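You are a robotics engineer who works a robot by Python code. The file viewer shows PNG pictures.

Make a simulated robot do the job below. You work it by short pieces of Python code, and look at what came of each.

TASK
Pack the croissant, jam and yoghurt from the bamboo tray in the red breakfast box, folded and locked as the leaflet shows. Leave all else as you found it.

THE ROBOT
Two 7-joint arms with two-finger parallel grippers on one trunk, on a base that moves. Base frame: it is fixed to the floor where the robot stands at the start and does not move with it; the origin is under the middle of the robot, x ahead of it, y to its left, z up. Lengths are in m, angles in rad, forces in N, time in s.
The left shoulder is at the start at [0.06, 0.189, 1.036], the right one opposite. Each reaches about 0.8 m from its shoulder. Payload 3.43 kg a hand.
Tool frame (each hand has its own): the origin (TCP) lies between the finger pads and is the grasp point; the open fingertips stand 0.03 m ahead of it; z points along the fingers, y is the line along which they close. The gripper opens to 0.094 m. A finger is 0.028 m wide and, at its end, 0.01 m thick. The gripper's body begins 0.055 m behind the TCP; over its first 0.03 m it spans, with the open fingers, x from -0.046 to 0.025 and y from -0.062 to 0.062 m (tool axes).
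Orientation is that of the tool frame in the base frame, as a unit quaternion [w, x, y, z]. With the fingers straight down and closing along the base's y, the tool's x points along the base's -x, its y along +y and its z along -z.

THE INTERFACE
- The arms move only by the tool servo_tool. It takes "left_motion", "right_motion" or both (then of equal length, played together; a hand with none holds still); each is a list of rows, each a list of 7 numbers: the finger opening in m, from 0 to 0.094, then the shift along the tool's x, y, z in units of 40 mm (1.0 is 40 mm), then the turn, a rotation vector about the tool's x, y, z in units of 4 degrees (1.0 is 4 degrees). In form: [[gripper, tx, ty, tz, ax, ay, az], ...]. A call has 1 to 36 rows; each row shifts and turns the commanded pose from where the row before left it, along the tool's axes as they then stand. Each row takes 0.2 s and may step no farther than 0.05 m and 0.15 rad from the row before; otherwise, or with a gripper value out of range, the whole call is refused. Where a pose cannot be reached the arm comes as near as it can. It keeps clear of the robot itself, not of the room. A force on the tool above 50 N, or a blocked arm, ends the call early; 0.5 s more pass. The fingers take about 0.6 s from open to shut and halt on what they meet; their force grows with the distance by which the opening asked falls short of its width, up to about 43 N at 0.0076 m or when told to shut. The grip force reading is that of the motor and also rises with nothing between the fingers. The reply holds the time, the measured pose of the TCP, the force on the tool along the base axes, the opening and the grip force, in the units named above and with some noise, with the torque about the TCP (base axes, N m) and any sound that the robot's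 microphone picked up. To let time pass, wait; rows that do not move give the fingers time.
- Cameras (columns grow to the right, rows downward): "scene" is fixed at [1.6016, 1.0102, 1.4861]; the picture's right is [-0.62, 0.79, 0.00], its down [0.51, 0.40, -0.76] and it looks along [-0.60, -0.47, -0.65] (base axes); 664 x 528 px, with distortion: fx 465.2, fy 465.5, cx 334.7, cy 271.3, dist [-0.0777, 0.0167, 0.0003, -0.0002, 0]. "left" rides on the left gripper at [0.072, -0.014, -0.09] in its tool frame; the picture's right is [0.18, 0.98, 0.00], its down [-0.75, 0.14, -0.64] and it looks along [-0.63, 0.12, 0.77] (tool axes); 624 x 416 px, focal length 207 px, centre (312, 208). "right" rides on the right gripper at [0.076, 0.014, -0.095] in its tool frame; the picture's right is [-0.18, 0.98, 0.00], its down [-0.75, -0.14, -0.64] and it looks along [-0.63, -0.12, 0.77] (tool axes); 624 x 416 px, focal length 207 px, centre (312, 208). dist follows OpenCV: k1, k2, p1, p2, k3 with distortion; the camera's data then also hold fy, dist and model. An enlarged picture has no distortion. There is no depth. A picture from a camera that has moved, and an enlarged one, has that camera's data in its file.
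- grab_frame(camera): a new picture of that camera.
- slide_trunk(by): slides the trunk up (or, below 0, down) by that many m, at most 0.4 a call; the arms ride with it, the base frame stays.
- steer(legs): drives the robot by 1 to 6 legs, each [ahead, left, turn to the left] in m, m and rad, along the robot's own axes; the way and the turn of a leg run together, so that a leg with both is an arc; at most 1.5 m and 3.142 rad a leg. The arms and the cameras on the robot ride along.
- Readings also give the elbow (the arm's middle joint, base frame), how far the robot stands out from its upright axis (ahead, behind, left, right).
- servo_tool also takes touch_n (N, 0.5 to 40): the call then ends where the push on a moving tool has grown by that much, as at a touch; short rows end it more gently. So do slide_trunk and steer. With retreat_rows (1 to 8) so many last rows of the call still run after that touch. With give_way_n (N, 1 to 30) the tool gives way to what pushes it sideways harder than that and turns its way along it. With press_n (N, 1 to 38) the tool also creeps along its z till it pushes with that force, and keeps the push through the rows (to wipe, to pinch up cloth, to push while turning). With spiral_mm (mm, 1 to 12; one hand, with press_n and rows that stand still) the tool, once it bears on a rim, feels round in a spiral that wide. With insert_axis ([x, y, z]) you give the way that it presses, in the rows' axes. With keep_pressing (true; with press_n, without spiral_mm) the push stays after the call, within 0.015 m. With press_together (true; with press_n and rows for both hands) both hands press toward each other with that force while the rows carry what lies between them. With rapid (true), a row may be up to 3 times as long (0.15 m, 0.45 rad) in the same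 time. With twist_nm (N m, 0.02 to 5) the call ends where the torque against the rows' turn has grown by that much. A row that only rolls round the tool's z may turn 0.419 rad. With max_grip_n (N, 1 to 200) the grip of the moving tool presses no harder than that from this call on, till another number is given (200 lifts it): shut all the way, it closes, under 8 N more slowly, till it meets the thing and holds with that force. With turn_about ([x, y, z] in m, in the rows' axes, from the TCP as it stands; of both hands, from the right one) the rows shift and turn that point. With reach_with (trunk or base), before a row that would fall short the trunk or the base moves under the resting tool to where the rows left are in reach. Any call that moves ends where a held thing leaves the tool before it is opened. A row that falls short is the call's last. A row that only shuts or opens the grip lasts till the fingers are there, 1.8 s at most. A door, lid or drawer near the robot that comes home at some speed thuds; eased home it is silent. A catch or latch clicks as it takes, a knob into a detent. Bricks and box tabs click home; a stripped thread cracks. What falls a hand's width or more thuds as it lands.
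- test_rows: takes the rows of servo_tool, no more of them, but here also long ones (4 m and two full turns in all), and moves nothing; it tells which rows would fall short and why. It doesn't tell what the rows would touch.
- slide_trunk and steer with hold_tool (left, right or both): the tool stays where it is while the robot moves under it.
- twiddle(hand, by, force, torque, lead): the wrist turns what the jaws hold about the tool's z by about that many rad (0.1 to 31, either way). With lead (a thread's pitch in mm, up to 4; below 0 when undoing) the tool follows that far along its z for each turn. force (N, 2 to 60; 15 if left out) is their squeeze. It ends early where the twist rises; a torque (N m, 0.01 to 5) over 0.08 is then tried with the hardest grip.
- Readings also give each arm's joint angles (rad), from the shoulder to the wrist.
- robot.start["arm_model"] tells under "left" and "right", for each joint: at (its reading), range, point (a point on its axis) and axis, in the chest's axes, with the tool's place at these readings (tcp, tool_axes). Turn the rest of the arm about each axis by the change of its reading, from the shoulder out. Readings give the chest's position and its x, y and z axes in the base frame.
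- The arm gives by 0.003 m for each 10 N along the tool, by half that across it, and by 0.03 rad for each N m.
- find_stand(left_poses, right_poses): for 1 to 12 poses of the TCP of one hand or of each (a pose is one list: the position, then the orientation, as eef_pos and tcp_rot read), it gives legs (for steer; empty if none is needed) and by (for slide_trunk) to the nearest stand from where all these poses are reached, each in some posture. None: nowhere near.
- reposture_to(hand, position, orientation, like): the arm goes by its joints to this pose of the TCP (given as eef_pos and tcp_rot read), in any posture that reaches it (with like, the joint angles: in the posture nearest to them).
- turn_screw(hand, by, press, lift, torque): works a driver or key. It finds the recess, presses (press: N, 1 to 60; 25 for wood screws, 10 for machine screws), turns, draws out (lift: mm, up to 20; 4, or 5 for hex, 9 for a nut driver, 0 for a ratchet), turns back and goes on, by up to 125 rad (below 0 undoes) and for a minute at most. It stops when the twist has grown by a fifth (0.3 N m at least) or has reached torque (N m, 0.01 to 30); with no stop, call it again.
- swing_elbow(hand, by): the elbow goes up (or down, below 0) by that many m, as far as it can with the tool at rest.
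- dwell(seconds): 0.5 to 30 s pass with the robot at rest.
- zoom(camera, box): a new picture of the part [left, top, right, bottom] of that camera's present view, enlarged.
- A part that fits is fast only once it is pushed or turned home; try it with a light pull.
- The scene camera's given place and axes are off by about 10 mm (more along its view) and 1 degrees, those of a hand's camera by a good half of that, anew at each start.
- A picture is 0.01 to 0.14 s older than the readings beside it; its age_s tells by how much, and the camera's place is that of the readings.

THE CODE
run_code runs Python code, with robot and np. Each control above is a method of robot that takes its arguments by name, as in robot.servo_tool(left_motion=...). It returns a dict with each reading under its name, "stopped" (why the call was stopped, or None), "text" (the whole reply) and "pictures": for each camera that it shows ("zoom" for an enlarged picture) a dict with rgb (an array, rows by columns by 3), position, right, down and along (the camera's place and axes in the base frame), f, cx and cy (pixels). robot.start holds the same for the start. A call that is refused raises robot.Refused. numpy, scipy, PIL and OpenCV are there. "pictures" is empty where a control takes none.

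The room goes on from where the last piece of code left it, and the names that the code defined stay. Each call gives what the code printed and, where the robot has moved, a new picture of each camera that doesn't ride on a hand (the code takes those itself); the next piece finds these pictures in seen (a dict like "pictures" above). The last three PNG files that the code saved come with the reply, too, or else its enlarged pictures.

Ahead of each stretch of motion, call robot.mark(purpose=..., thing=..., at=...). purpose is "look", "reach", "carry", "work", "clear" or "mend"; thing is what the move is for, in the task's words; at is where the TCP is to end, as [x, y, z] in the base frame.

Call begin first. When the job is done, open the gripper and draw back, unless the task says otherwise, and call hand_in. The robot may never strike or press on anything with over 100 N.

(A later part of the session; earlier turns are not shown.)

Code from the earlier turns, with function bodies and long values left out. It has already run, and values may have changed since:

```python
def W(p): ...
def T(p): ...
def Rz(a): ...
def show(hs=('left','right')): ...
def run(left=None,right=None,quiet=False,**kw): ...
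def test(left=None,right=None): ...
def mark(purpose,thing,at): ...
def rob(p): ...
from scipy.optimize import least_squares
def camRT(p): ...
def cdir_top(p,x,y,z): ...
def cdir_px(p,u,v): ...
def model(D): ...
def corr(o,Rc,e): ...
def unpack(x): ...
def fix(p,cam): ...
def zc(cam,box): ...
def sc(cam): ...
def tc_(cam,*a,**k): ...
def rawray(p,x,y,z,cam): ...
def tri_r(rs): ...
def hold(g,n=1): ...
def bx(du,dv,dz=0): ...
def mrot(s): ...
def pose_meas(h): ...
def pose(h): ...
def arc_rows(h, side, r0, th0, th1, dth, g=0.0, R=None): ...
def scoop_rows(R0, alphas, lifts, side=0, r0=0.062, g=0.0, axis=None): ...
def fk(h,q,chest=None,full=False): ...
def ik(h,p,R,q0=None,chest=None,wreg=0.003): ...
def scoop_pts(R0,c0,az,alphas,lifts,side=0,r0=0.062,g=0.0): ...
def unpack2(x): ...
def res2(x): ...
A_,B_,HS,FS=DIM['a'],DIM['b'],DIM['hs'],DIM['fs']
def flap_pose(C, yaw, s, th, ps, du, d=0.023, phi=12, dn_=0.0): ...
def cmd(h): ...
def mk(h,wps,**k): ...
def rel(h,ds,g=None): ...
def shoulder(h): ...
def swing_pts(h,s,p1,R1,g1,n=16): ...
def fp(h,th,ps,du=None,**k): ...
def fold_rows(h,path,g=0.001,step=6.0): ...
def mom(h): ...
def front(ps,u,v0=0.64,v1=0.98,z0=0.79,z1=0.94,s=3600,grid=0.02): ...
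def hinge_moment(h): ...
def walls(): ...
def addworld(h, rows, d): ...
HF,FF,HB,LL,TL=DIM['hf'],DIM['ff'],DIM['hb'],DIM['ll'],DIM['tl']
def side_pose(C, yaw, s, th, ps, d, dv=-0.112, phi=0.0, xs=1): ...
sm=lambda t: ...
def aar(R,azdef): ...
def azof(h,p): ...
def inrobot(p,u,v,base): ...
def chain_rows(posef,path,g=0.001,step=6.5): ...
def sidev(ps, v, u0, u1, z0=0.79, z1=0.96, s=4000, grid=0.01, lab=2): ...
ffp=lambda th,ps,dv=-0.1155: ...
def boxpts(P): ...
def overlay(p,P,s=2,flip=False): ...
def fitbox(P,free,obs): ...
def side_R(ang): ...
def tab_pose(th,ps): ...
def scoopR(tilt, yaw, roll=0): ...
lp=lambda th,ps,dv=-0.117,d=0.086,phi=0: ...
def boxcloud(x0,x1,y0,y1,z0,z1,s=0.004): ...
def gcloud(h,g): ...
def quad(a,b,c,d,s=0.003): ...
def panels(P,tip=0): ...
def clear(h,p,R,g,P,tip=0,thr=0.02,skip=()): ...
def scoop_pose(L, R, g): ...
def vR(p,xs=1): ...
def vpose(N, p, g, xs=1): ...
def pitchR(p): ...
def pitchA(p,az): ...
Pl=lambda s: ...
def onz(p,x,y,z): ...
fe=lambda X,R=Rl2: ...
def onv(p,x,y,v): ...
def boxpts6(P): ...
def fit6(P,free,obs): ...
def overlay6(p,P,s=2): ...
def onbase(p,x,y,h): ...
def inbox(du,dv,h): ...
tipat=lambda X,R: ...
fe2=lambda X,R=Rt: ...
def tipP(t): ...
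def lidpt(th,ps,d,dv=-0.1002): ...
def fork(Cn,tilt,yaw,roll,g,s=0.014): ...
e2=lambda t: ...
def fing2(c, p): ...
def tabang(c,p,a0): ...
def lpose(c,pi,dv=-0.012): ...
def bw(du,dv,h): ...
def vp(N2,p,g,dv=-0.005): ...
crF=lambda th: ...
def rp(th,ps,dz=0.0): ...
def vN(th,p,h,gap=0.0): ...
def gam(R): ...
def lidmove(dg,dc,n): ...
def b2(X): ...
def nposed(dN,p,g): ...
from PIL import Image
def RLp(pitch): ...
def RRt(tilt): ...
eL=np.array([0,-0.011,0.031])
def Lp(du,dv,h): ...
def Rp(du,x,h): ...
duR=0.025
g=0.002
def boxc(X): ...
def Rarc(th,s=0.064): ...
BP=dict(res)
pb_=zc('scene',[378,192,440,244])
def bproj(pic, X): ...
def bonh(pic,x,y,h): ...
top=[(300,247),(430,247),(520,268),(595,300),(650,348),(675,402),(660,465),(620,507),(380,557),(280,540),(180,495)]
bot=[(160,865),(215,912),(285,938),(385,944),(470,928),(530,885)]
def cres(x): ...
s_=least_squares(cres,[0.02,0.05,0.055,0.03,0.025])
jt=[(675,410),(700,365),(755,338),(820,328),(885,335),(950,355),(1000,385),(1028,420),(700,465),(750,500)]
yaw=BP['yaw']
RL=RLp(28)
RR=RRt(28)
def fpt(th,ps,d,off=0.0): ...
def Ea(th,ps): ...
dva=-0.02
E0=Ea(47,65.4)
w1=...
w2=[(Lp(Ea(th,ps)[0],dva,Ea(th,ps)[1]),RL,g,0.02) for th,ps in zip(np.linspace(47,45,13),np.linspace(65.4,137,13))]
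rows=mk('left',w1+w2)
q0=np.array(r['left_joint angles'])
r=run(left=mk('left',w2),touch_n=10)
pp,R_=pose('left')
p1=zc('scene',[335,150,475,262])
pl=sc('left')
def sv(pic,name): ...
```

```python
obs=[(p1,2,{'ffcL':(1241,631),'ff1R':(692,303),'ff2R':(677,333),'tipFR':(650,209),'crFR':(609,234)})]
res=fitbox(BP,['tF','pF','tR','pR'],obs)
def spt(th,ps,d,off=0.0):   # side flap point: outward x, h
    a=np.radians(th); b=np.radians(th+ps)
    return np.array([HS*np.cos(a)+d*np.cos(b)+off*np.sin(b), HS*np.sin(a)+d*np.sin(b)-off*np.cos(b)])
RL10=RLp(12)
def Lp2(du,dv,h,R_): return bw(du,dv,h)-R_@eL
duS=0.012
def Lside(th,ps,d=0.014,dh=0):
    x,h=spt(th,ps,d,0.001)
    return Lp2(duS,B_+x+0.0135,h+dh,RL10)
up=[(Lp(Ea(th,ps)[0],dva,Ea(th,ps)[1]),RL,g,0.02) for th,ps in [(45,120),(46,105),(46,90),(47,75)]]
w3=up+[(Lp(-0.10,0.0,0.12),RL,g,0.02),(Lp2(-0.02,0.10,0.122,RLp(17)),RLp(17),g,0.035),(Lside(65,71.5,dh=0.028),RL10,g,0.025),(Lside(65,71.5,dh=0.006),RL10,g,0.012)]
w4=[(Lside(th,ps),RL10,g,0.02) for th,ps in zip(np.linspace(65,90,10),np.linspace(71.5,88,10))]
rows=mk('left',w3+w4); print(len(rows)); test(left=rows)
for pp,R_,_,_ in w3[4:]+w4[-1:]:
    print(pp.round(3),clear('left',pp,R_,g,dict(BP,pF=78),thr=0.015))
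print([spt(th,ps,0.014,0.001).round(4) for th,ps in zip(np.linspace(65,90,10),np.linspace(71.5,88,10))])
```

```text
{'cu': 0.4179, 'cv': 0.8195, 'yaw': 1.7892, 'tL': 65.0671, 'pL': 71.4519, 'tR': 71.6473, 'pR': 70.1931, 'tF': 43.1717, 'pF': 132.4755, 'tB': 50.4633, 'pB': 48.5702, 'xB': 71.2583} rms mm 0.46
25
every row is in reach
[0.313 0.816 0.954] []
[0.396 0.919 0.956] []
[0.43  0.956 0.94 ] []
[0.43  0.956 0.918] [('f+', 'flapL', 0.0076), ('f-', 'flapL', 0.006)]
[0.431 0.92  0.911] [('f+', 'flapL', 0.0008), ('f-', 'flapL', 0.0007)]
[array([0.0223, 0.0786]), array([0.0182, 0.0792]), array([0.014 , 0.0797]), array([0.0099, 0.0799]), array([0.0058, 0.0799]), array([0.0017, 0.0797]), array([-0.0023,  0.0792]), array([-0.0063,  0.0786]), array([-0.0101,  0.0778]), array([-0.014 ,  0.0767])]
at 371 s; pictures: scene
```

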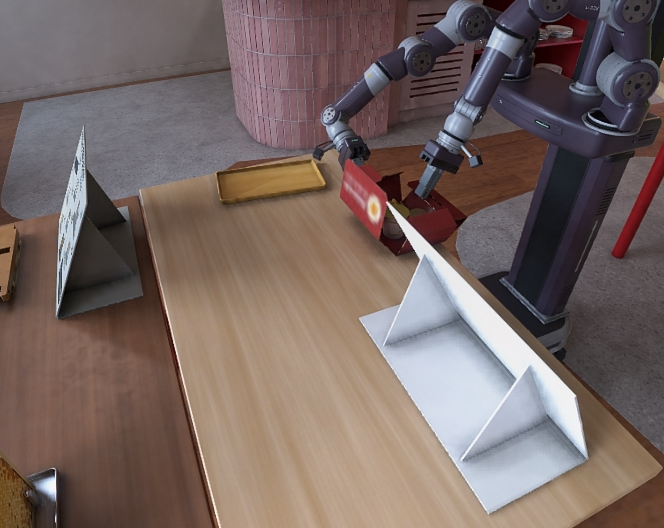

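```python
deep=[(Lp(-0.0775,dva,0.0505),RL,g,0.003)]
mark('work','slotted front flap of the red breakfast box',deep[0][0])
r=run(left=mk('left',deep)+hold(g,2),quiet=True)
pp,R_=pose('left'); print('E',boxc(pp+R_@eL).round(4))
mark('reach','left side flap of the red breakfast box',w3[-1][0])
r=run(left=mk('left',w3))
pp,R_=pose('left'); print('E',boxc(pp+R_@eL).round(4))
p1=zc('scene',[335,150,475,262]); pl=sc('left')
sv(p1,'z.png'); sv(pl,'l.png')
```

```text
>> left joints allow a turn about the tool's z of: [4.363, -3.142]
E [-0.0784 -0.0202  0.0518]
left p [0.4304 0.9553 0.9179] z [ 0.207  0.01  -0.978] y [0.978 0.029 0.207] F [ 0.3 -0.2  1.8] w 0.0006 gf 0.1 q [0.007, 1.028, -0.237, 1.805, -0.026, 0.337, -1.522] elb [0.216 0.953 1.333]
t 375.9 base [-0.1139  0.7584] -0.003 chest z 1.1613 stopped None
  >> left joints allow a turn about the tool's z of: [1.396, -4.538]
E [0.0124 0.1355 0.0841]
at 376 s; pictures: scene, z.png, l.png
```

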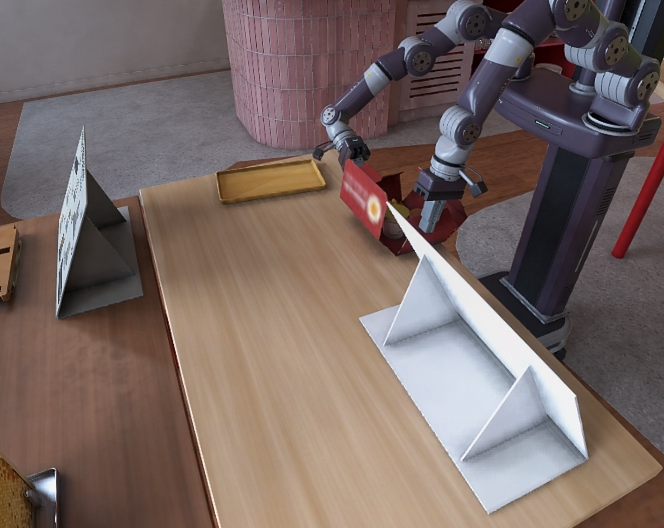

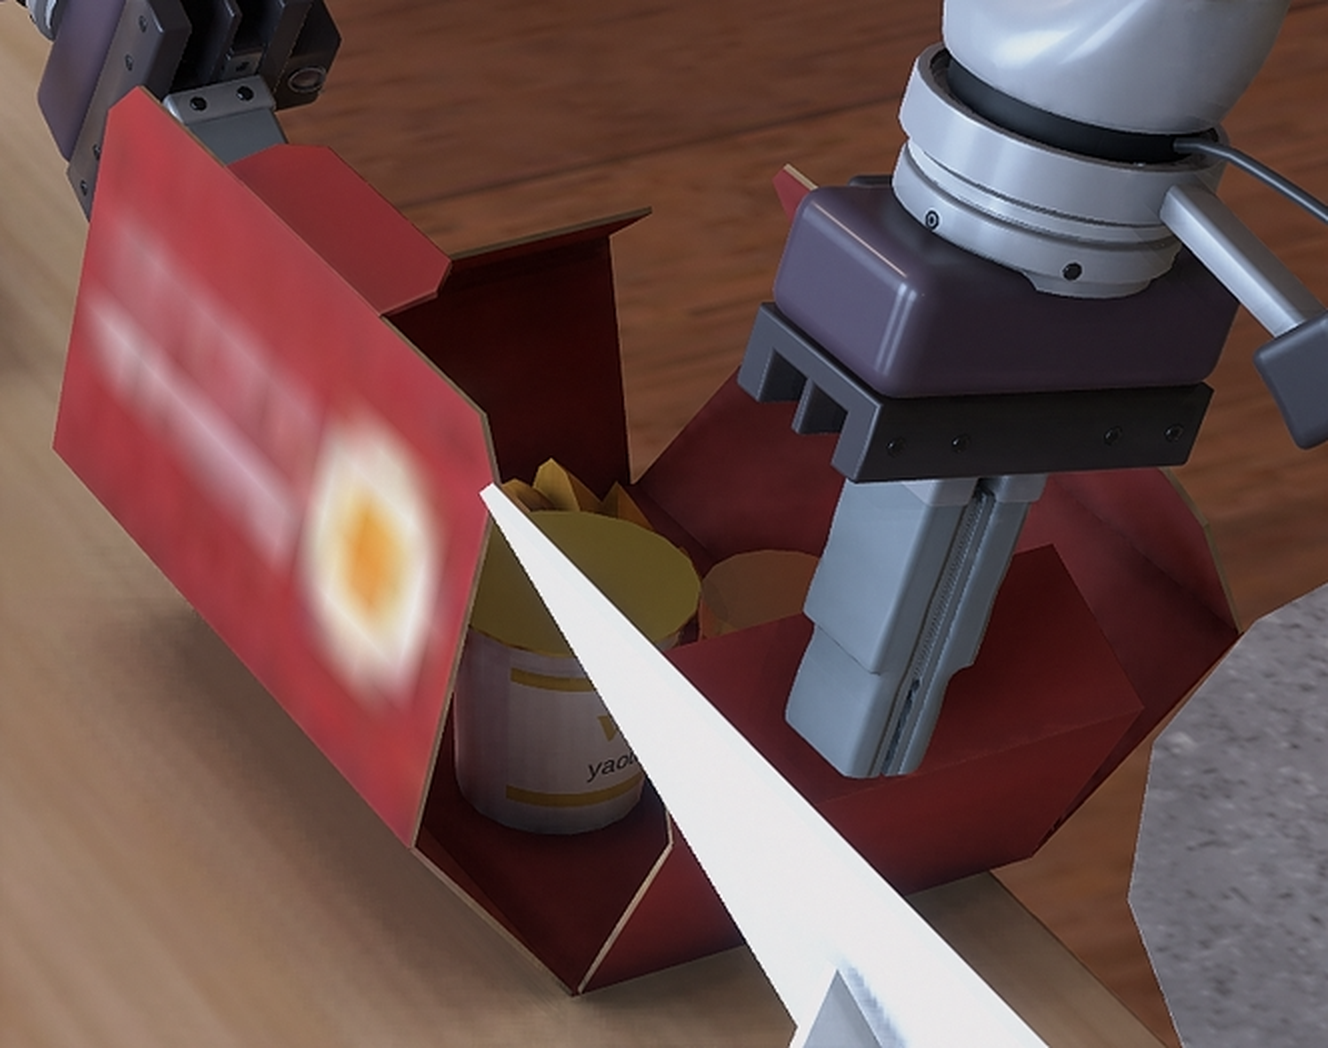

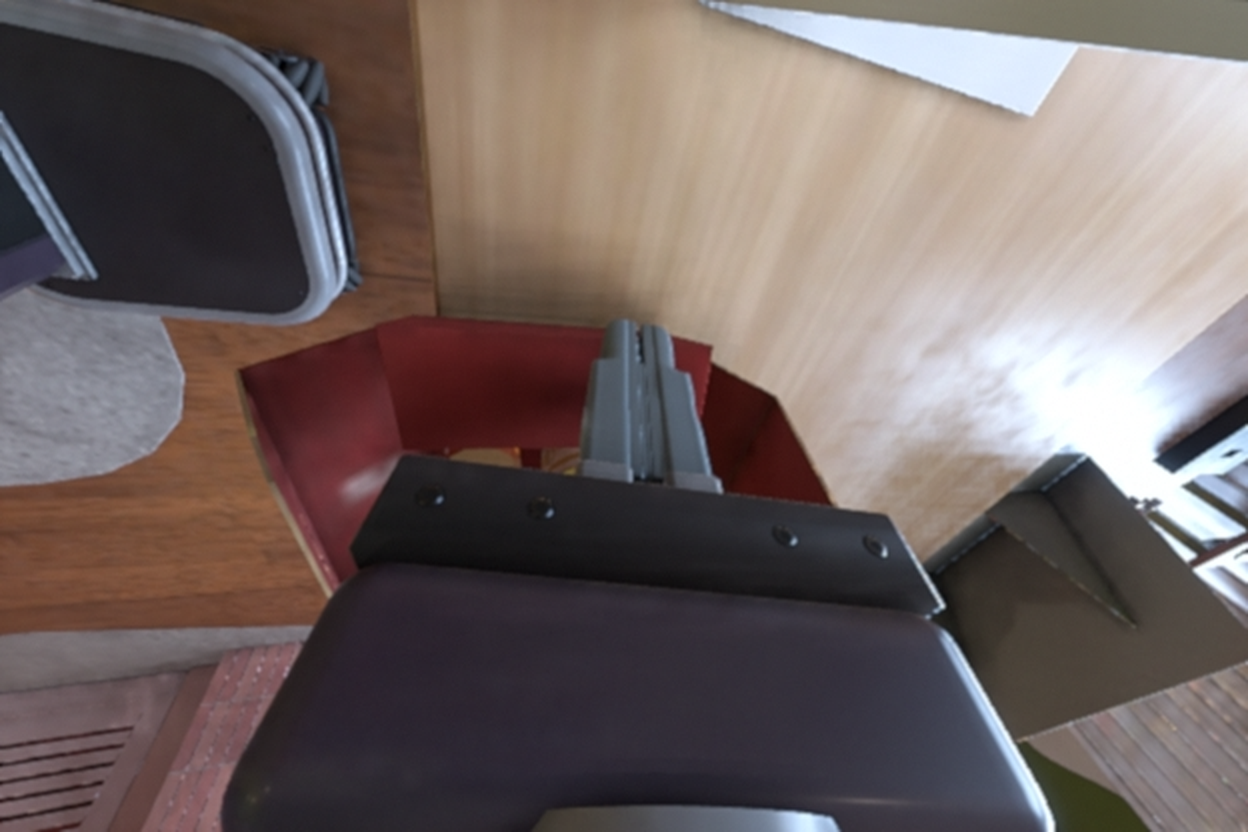

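```python
obs=[(p1,2,{'ffcL':(1240,632),'ff1L':(1205,521),'ff2R':(787,165),'ff1R':(773,179)})]
res=fitbox(BP,['tF','pF'],obs)
BP.update(tF=res['tF'],pF=res['pF'],tR=71.6,pR=70.2)
mark('work','left side wall of the red breakfast box',w4[-1][0])
r=run(left=mk('left',w4),touch_n=8)
pp,R_=pose('left'); print('E',boxc(pp+R_@eL).round(4))
p1=zc('scene',[335,150,475,262]); pl=sc('left')
sv(p1,'z.png'); sv(pl,'l.png')
```

```text
{'cu': 0.4179, 'cv': 0.8195, 'yaw': 1.7892, 'tL': 65.0671, 'pL': 71.4519, 'tR': 69.7238, 'pR': 108.3987, 'tF': 43.3738, 'pF': 73.6933, 'tB': 50.4633, 'pB': 48.5702, 'xB': 71.2583} rms mm 0.42
left p [0.4312 0.9188 0.9108] z [ 0.21   0.01  -0.978] y [0.977 0.028 0.21 ] F [0.8 0.6 0.2] w 0.0005 gf 0.2 q [-0.073, 1.042, -0.225, 1.785, -0.08, 0.328, -1.391] elb [0.215 0.933 1.325]
t 378.4 base [-0.1138  0.7584] -0.003 chest z 1.1613 stopped None
  >> left joints allow a turn about the tool's z of: [1.571, -4.363]
E [0.0122 0.099  0.0769]
at 378 s; pictures: scene, z.png, l.png
```

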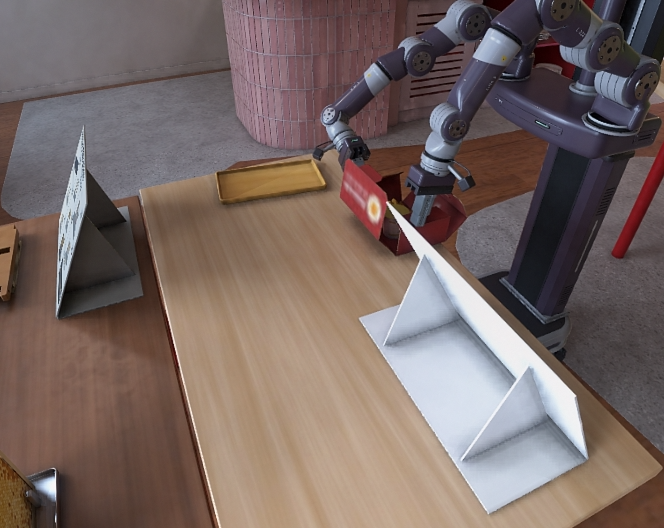

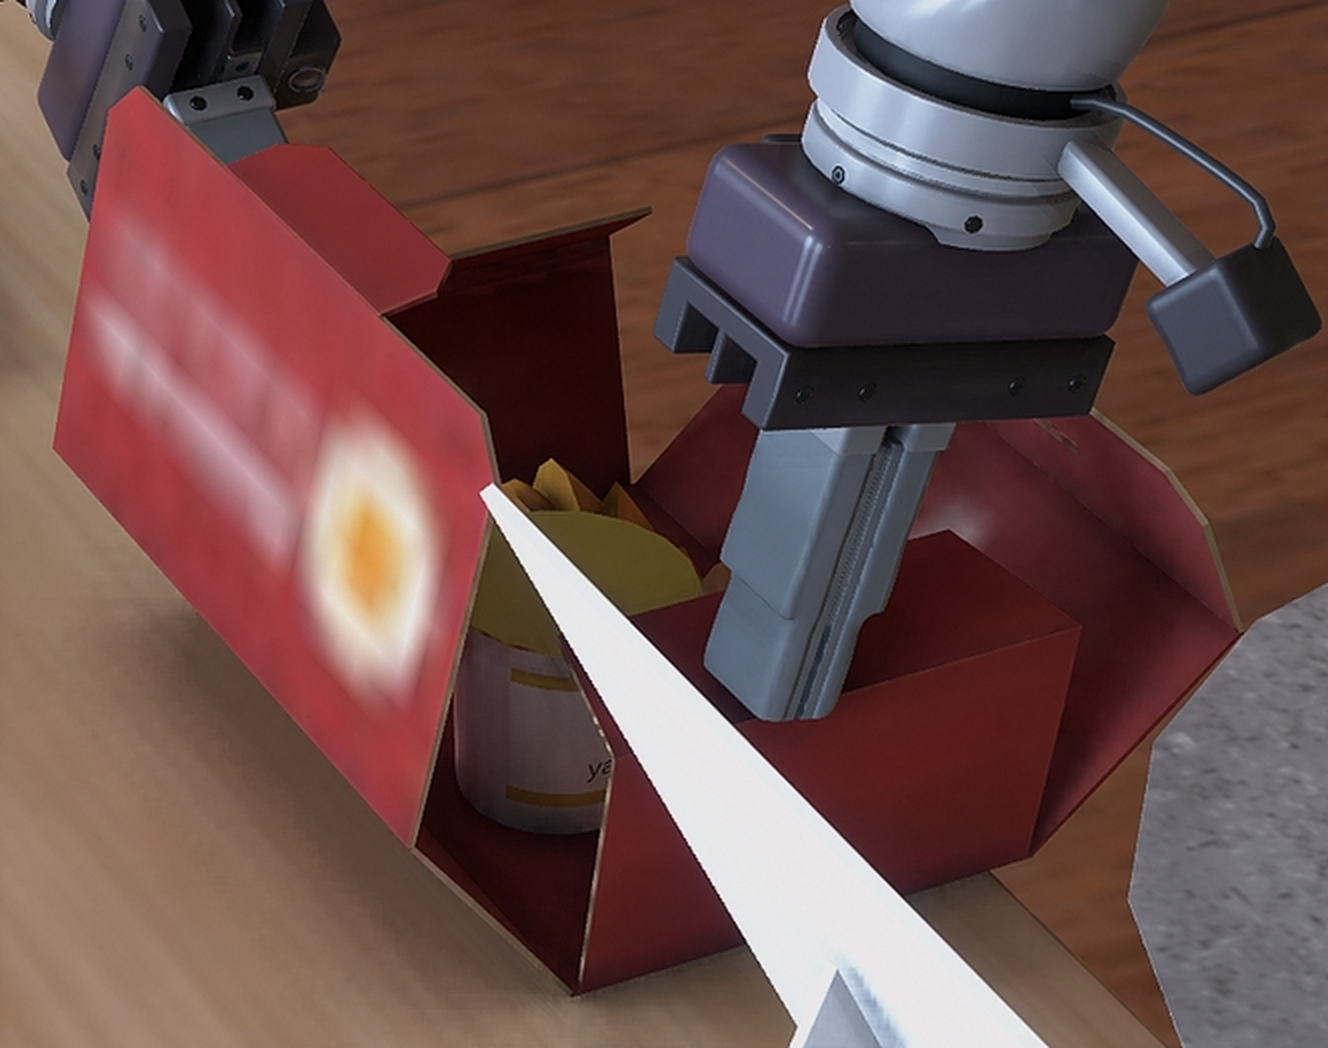

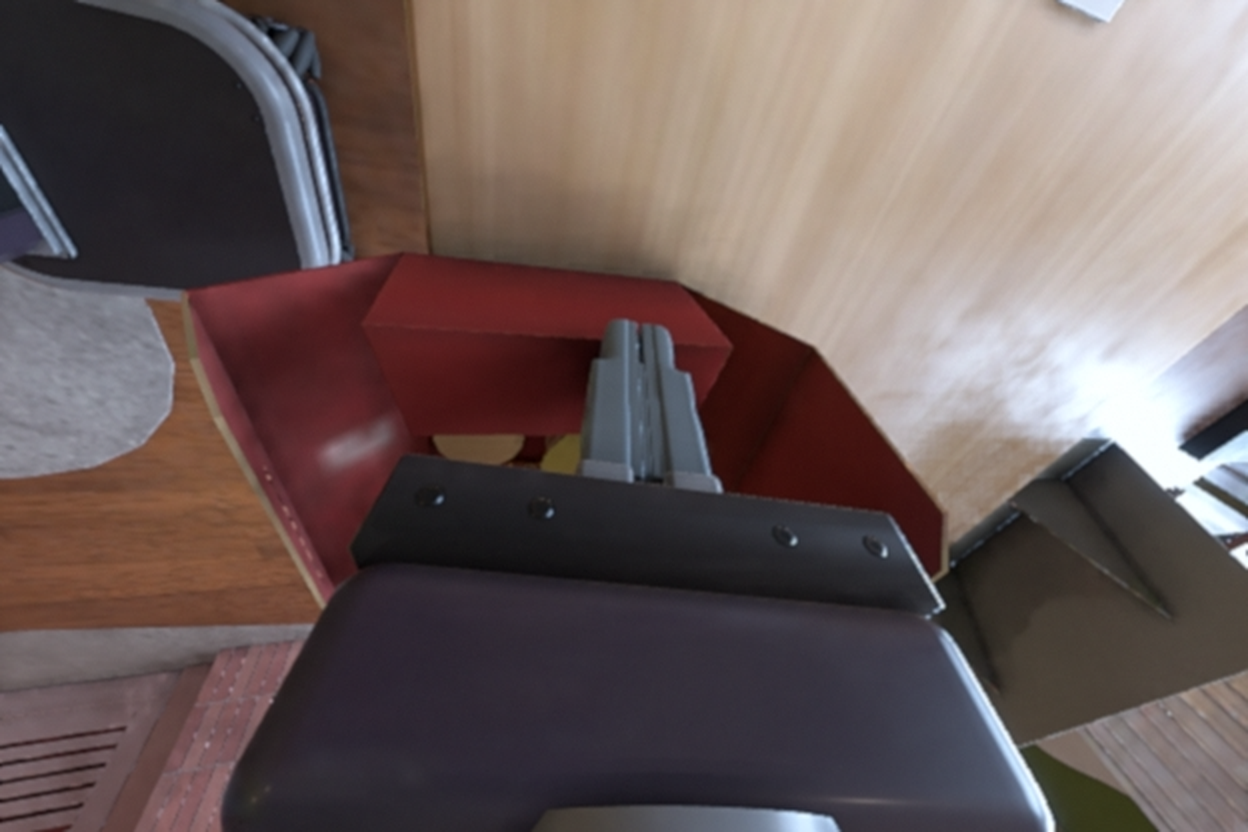

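```python
obs=[(p1,2,{'crFL':(1079,627),'tipFL':(948,530),'crBL':(611,757),'BL':(577,994),'FL':(1031,856)}),(pl,2,{'crFL':(363,323),'crBL':(733,347),'tipFL':(414,435)})]
res=fitbox(BP,['tL','pL'],obs)
BP.update(tL=res['tL'],pL=res['pL'])
print('F mean',robot.dwell.__name__)
# right wall overbend path: contact moves from upper edge to end face / lower edge
def Rover(th,s=0.066):
    t=np.radians(th)
    n=np.array([np.sin(t),-np.cos(t)])       # outward normal (x out,h)
    wdir=np.array([np.cos(t),np.sin(t)])
    # fingertip end corners relative to upper edge (x out,h)
    lo=np.array([0.022*np.sin(np.radians(28)),-0.022*np.cos(np.radians(28))])
    m=min(0,lo@n)
    P=s*wdir+(0.001-m)*n
    return Rp(duR,P[0],P[1])
wo=[(Rover(t),RR,g,0.02) for t in np.arange(72,127,4.5)]
rows=mk('right',wo); print(len(rows)); test(right=rows)
for t in (90,110,126): print(t,Rover(t).round(4),clear('right',Rover(t),RR,g,dict(BP,tR=t),thr=0.02))
```

```text
{'cu': 0.4179, 'cv': 0.8195, 'yaw': 1.7892, 'tL': 87.8941, 'pL': 86.2494, 'tR': 71.6, 'pR': 70.2, 'tF': 43.3738, 'pF': 73.6933, 'tB': 50.4633, 'pB': 48.5702, 'xB': 71.2583} rms mm 0.51
F mean call
13
every row is in reach
90 [0.447  0.6866 0.872 ] [('f+', 'wallR', 0.0076), ('f-', 'wallR', 0.0019), ('f-', 'flapR', 0.0087)]
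110 [0.4463 0.7092 0.8684] [('f+', 'wallR', 0.0037), ('f-', 'wallR', 0.002), ('f-', 'flapR', 0.0093)]
126 [0.4459 0.7231 0.8618] [('f+', 'wallR', 0.0023), ('f-', 'wallR', 0.0039), ('f-', 'flapR', 0.0107)]
at 378 s; pictures: scene
```

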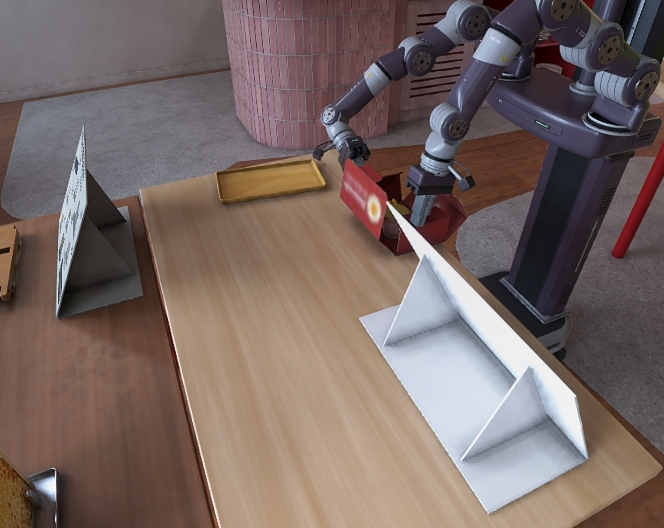

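```python
pL_,R_=pose('left')
mark('work','left side wall of the red breakfast box',Lp2(duS,0.0962,0.0745,RL10))
r=run(left=mk('left',[(Lp2(duS,0.0965,0.0762,RL10),RL10,g,0.0015),(Lp2(duS,0.0962,0.0742,RL10),RL10,g,0.001)])+hold(g,2),touch_n=6)
pp,R_=pose('left'); print('E',boxc(pp+R_@eL).round(4))
mark('clear','right side wall of the red breakfast box',Rp(0.01,0.052,0.058))
r=run(right=mk('right',[(Rp(0.01,0.052,0.058),RR,g,0.008)]))
p1=zc('scene',[335,150,475,262]); pl=sc('left'); pr=sc('right')
sv(p1,'z.png'); sv(pl,'l.png'); Image.fromarray(overlay(pr,BP)).save('r.png')
```

```text
left p [0.43   0.9175 0.909 ] z [ 0.206  0.002 -0.979] y [0.978 0.033 0.205] F [-0.5  0.5  3.5] w 0.0006 gf 0.0 q [-0.073, 1.047, -0.223, 1.778, -0.054, 0.332, -1.414] elb [0.218 0.932 1.324]
t 380.0 base [-0.1139  0.7584] -0.003 chest z 1.163 stopped None
  >> left joints allow a turn about the tool's z of: [1.571, -4.363]
E [0.0108 0.0975 0.0752]
right p [0.4339 0.6342 0.864 ] z [-0.029  0.881 -0.472] y [ 0.012 -0.472 -0.882] F [0.1 0.5 0.1] w 0.0025 gf 0.1 q [0.232, 1.274, 0.648, 0.4, -2.105, -1.417, -0.773] elb [0.222 0.509 1.121]
t 381.2 base [-0.1139  0.7584] -0.003 chest z 1.163 stopped None
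  >> right joints allow a turn about the tool's z of: [3.84, -2.269]
at 381 s; pictures: scene, z.png, l.png, r.png
```

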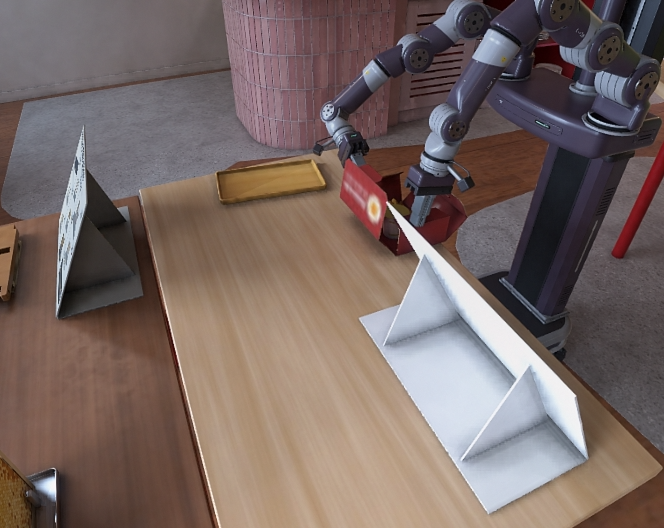

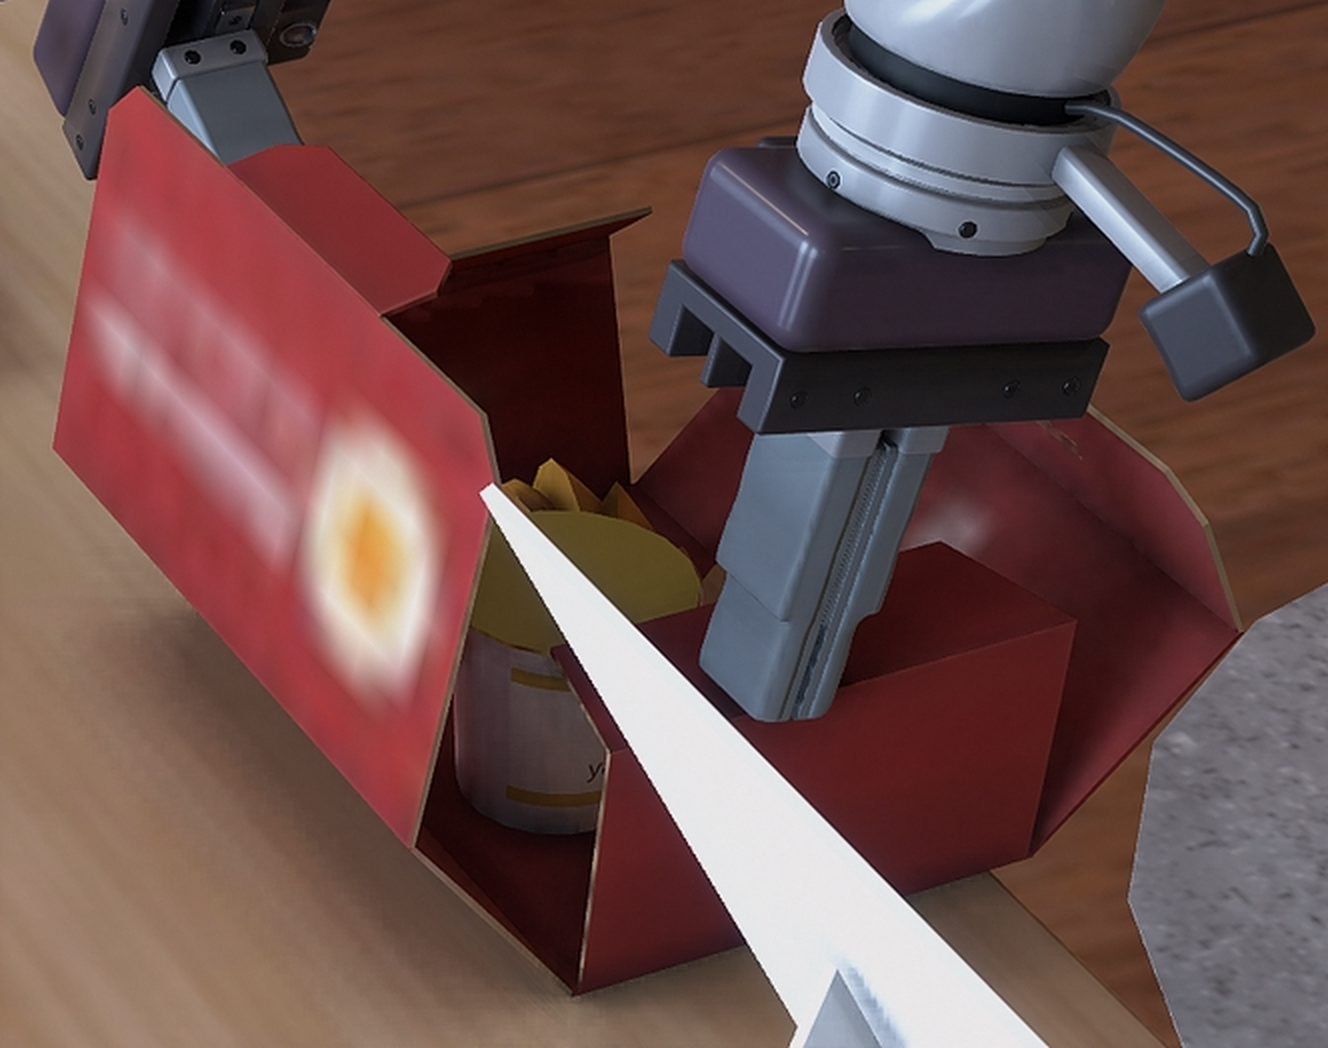

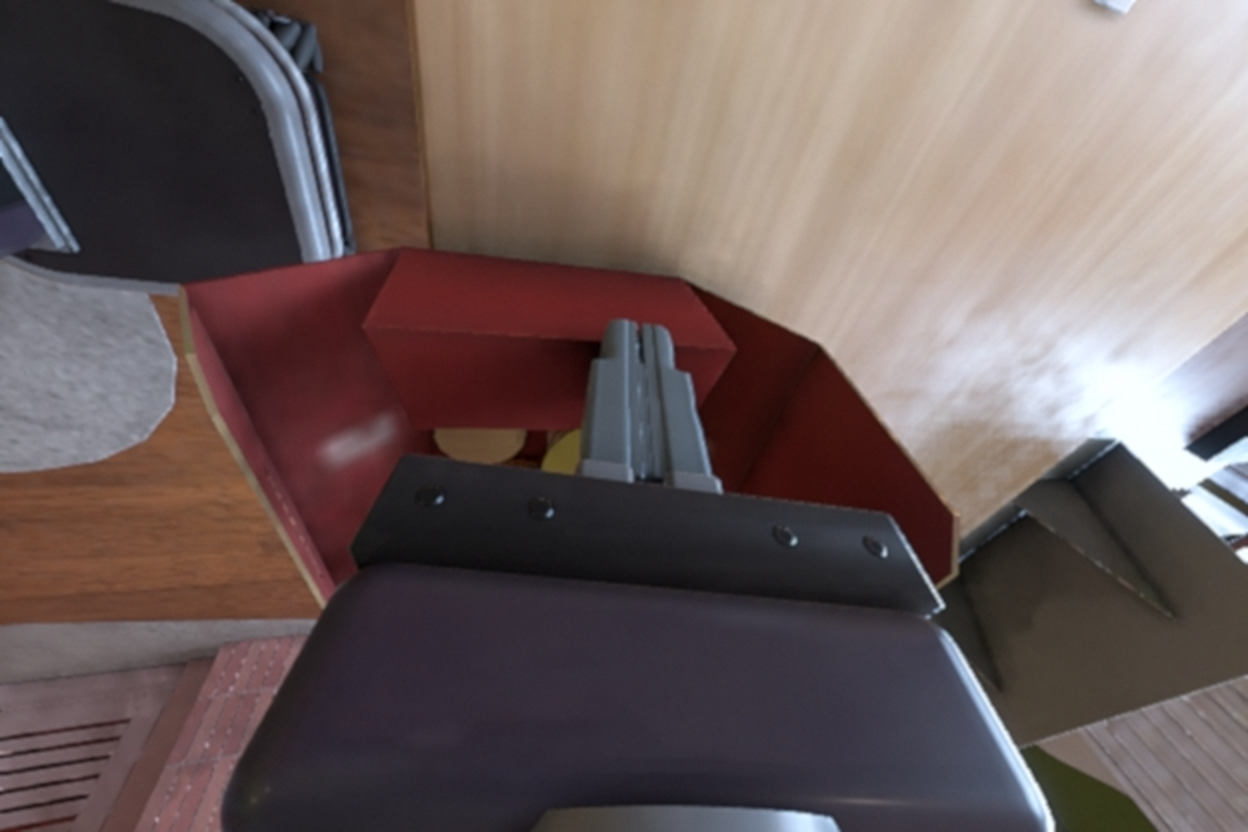

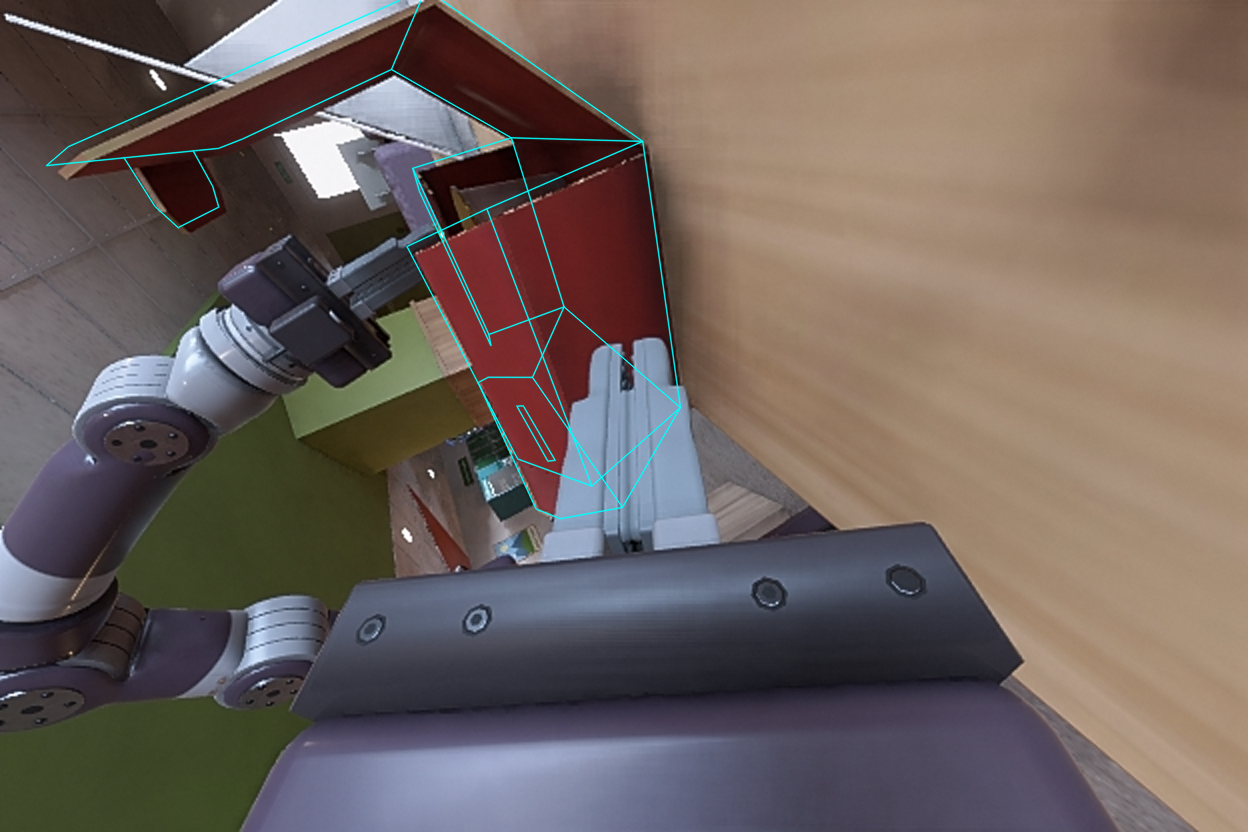

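```python
BP.update(tL=89.3,pL=90.5)
TILT=20
def Rv(phi): return RRt(TILT)@Rz(phi)
Rb_=Rz(yaw)
def vfront(th,ps,a=0.024,d=0.016,gA=0,gB=0,dvB=-0.072):
    t=np.radians(th)
    PA=np.array([-A_-(HF-a)*np.cos(t)-(0.001+gA)*np.sin(t),(HF-a)*np.sin(t)-(0.001+gA)*np.cos(t)])
    PB=fpt(th,ps,d,0.001+gB)
    def build(x):
        R_=Rb_.T@Rv(x[0]); w=x[1]
        p_=np.array([PB[0],dvB,PB[1]])-R_@np.array([0.0135,-w/2,0.0305])
        a0=p_+R_@np.array([0.0135,w/2,0.0305]); zz=R_[:,2]
        s=max(0,(a0[1]+B_)/zz[1]); 
        return p_,(a0-s*zz)[[0,2]]
    s_=least_squares(lambda x:(build(x)[1]-PA)*1000,[10,0.033],x_scale=[10,0.01])
    p_,_=build(s_.x)
    return bw(*p_),Rv(s_.x[0]),float(s_.x[1]),s_.x[0]
seqF=[(43.4,73.7,0.003,0.005),(45,73.7,0,0.004),(50,73.7,0,0.004),(55,73.7,0,0.004),(60,73.7,0,0.004),(65,73.7,0,0.004),(69,73.7,0,0.003),(73,75,0,0.001),(77,78,0,0),(81,81,0,0),(85,85,0,0),(88,88,0,0),(90,90,0,0)]
VF=[vfront(th,ps,gA=ga_,gB=gb_) for th,ps,ga_,gb_ in seqF]
for (th,ps,_,_),v_ in zip(seqF,VF):
    print(th,ps,v_[0].round(4),round(v_[2],4),round(v_[3],1),clear('right',v_[0],v_[1],v_[2],dict(BP,tF=th,pF=ps),thr=0.02,skip=('front','fflap')))
```

```text
43.4 73.7 [0.2906 0.706  0.8581] 0.0456 -16.2 []
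45 73.7 [0.2937 0.7064 0.8599] 0.0437 -17.3 []
50 73.7 [0.2983 0.7067 0.8646] 0.0438 -13.1 []
55 73.7 [0.3034 0.7071 0.8689] 0.0439 -9.0 []
60 73.7 [0.3087 0.7075 0.8726] 0.0439 -4.8 []
65 73.7 [0.3144 0.708  0.8759] 0.0439 -0.7 []
69 73.7 [0.3194 0.7086 0.8779] 0.0432 3.5 []
73 75 [0.325  0.7096 0.8792] 0.0415 8.9 [('f+', 'wallR', 0.0176), ('f-', 'flapR', 0.0184)]
77 78 [0.3304 0.7105 0.8801] 0.0402 13.9 [('f+', 'wallR', 0.0139), ('f+', 'flapR', 0.0172), ('f-', 'flapR', 0.0116)]
81 81 [0.3356 0.7112 0.8809] 0.0395 17.9 [('f+', 'wallR', 0.0103), ('f+', 'flapR', 0.0139), ('f-', 'flapR', 0.0048)]
85 85 [0.3408 0.712  0.8812] 0.0385 22.1 [('f+', 'wallR', 0.0066), ('f+', 'flapR', 0.011), ('f-', 'flapR', 0.0012)]
88 88 [0.3447 0.7126 0.8811] 0.0378 25.1 [('f+', 'wallR', 0.004), ('f+', 'flapR', 0.0094), ('f-', 'flapR', 0.0011)]
90 90 [0.3473 0.713  0.8809] 0.0372 27.2 [('f+', 'wallR', 0.0023), ('f+', 'flapR', 0.0087), ('f-', 'flapR', 0.001)]
at 381 s; pictures: none, as the robot has not moved
```

```python
p0_,R0_,w0_,_=VF[0]
zz=R0_[:,2]
mid=p0_-0.072*zz+Rb_@np.array([0.035,0,-0.018])
wA=[(mid,RRt(23)@Rz(-11),0.045,0.03),(p0_-0.035*zz+np.array([-0.003,0,0]),R0_,w0_+0.008,0.02),(p0_,R0_,w0_,0.012)]
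for pp,R_,g_,_ in wA: print(pp.round(3),clear('right',pp,R_,g_,BP,thr=0.02))
rowsA=mk('right',wA); print(len(rowsA))
test(right=mk('right',wA+[(v_[0],v_[1],v_[2],0.02) for v_ in VF[1:]]))
mark('reach','front wall of the red breakfast box',p0_)
r=run(right=rowsA)
p1=zc('scene',[345,140,495,260]); pl=sc('left'); pr=sc('right')
sv(p1,'z.png'); Image.fromarray(overlay(pr,BP)).save('r.png')
```

```text
[0.328 0.639 0.865] []
[0.289 0.673 0.87 ] [('f-', 'fflap', 0.0169)]
[0.291 0.706 0.858] [('f+', 'front', 0.0035), ('f-', 'front', 0.0161), ('f-', 'fflap', 0.0058)]
10
every row is in reach
right p [0.2878 0.7059 0.8576] z [-0.03   0.939 -0.343] y [ 0.294 -0.32  -0.901] F [ 0.2  0.5 -0.2] w 0.0451 gf 0.0 q [0.164, 0.754, 1.33, 0.7, -1.878, -1.312, -1.496] elb [0.169 0.537 1.169]
t 383.7 base [-0.1139  0.7584] -0.003 chest z 1.1611 stopped None
  >> right joints allow a turn about the tool's z of: [4.712, -1.571]
at 384 s; pictures: scene, z.png, r.png
```

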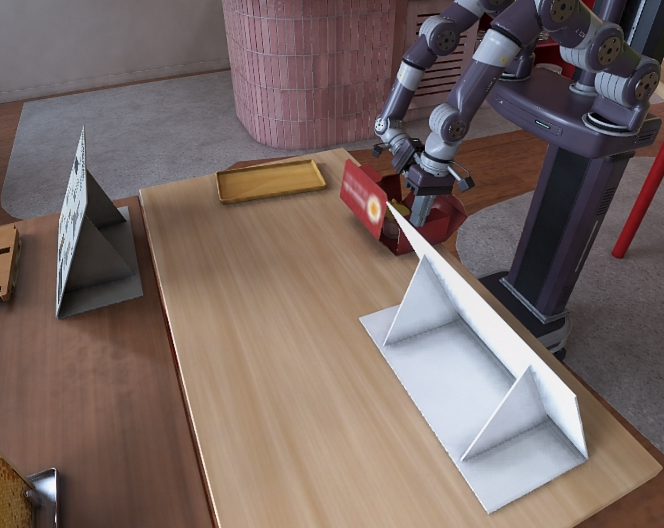

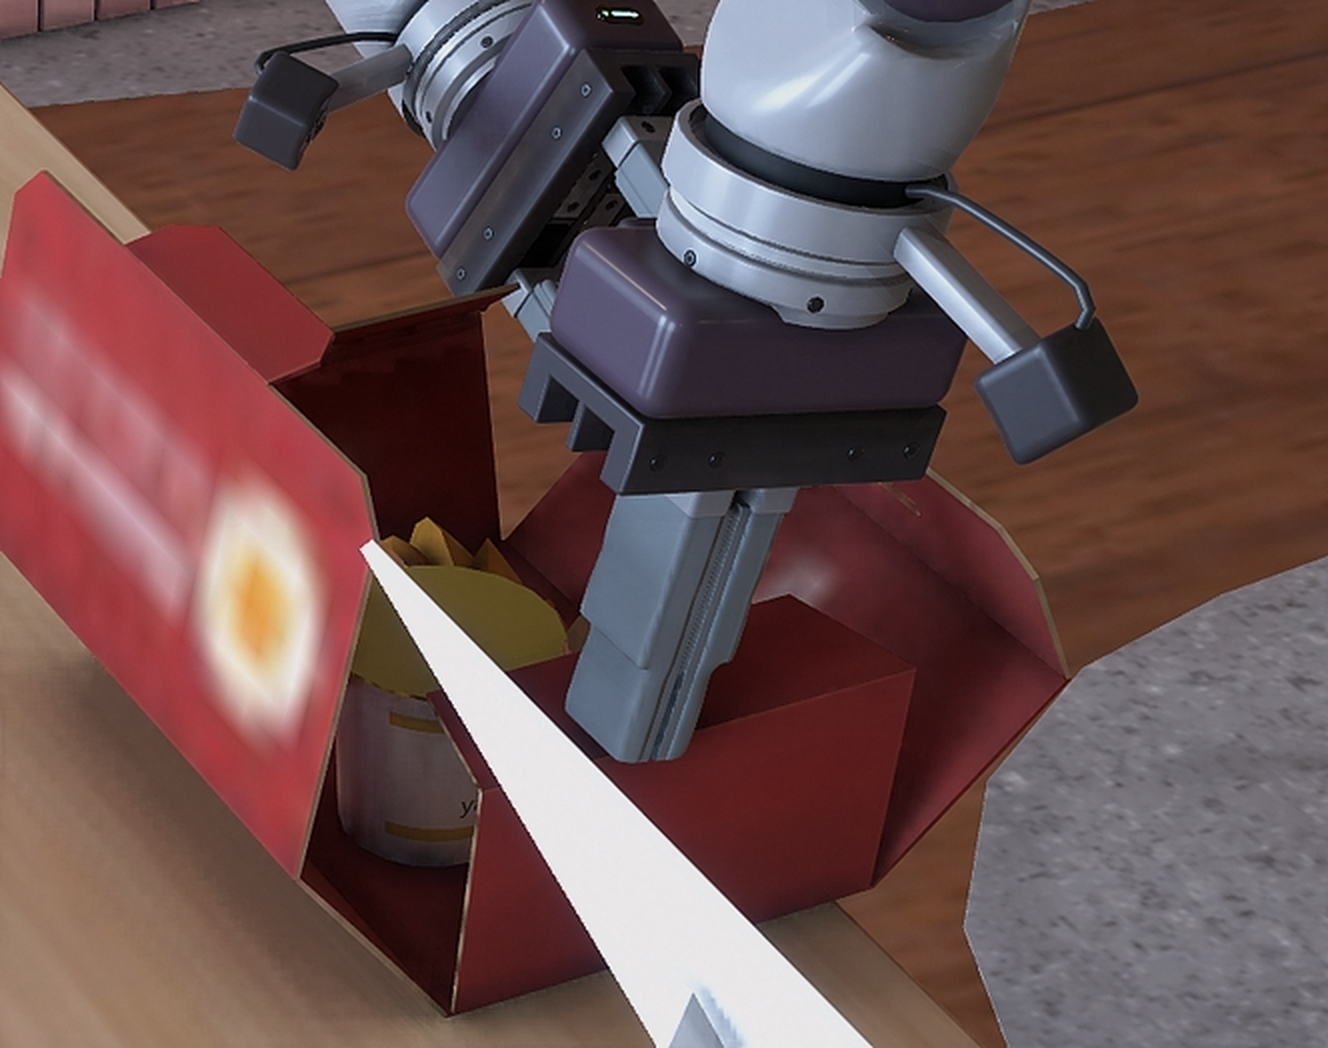

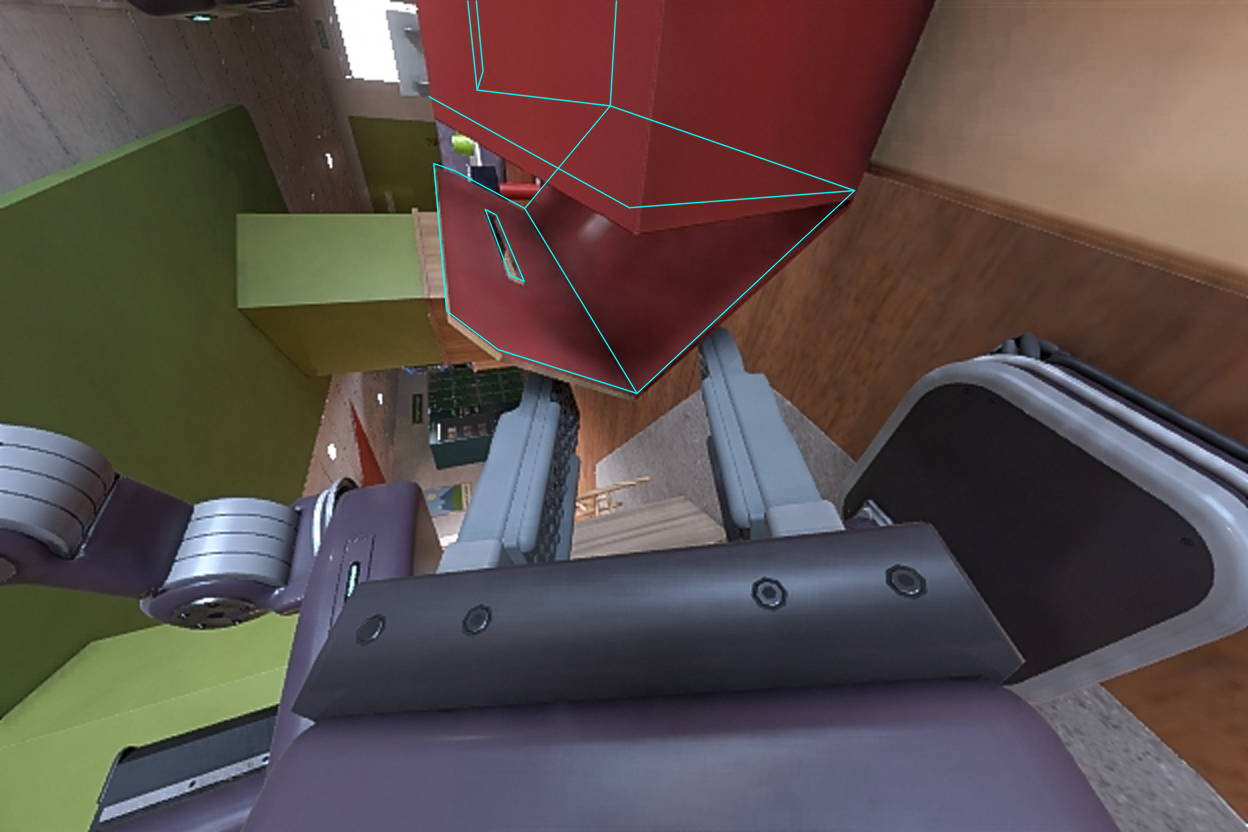

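```python
mark('work','front wall of the red breakfast box',VF[6][0])
rows=mk('right',[(v_[0],v_[1],0.044,0.02) for v_ in VF[1:7]])
r=run(right=rows,touch_n=8)
p1=zc('scene',[345,140,495,260]); pl=sc('left'); pr=sc('right')
sv(p1,'z.png'); Image.fromarray(overlay(pr,dict(BP,tF=69))).save('r.png'); sv(pl,'l.png')
show()
```

```text
right p [0.3208 0.7085 0.8786] z [-0.028  0.94  -0.341] y [-0.048 -0.342 -0.938] F [-1.1  0.6  0.4] w 0.0447 gf 0.1 q [0.143, 0.778, 1.192, 0.745, -1.873, -1.325, -1.082] elb [0.184 0.538 1.182]
t 385.7 base [-0.1139  0.7584] -0.003 chest z 1.1612 stopped None
  >> right joints allow a turn about the tool's z of: [4.189, -2.094]
left p [0.43   0.9177 0.9089] z [ 0.206  0.002 -0.978] y [0.978 0.033 0.206] F [-0.  -0.1  2.6] w 0.0005 gf 0.1 q [-0.073, 1.047, -0.223, 1.777, -0.054, 0.333, -1.414] elb [0.218 0.932 1.324]
right p [0.3208 0.7085 0.8786] z [-0.028  0.94  -0.341] y [-0.048 -0.342 -0.938] F [-1.1  0.6  0.4] w 0.0447 gf 0.1 q [0.143, 0.778, 1.192, 0.745, -1.873, -1.325, -1.082] elb [0.184 0.538 1.182]
t 385.7 base [-0.1139  0.7584] -0.003 chest z 1.1612 stopped None
at 386 s; pictures: scene, z.png, r.png, l.png
```

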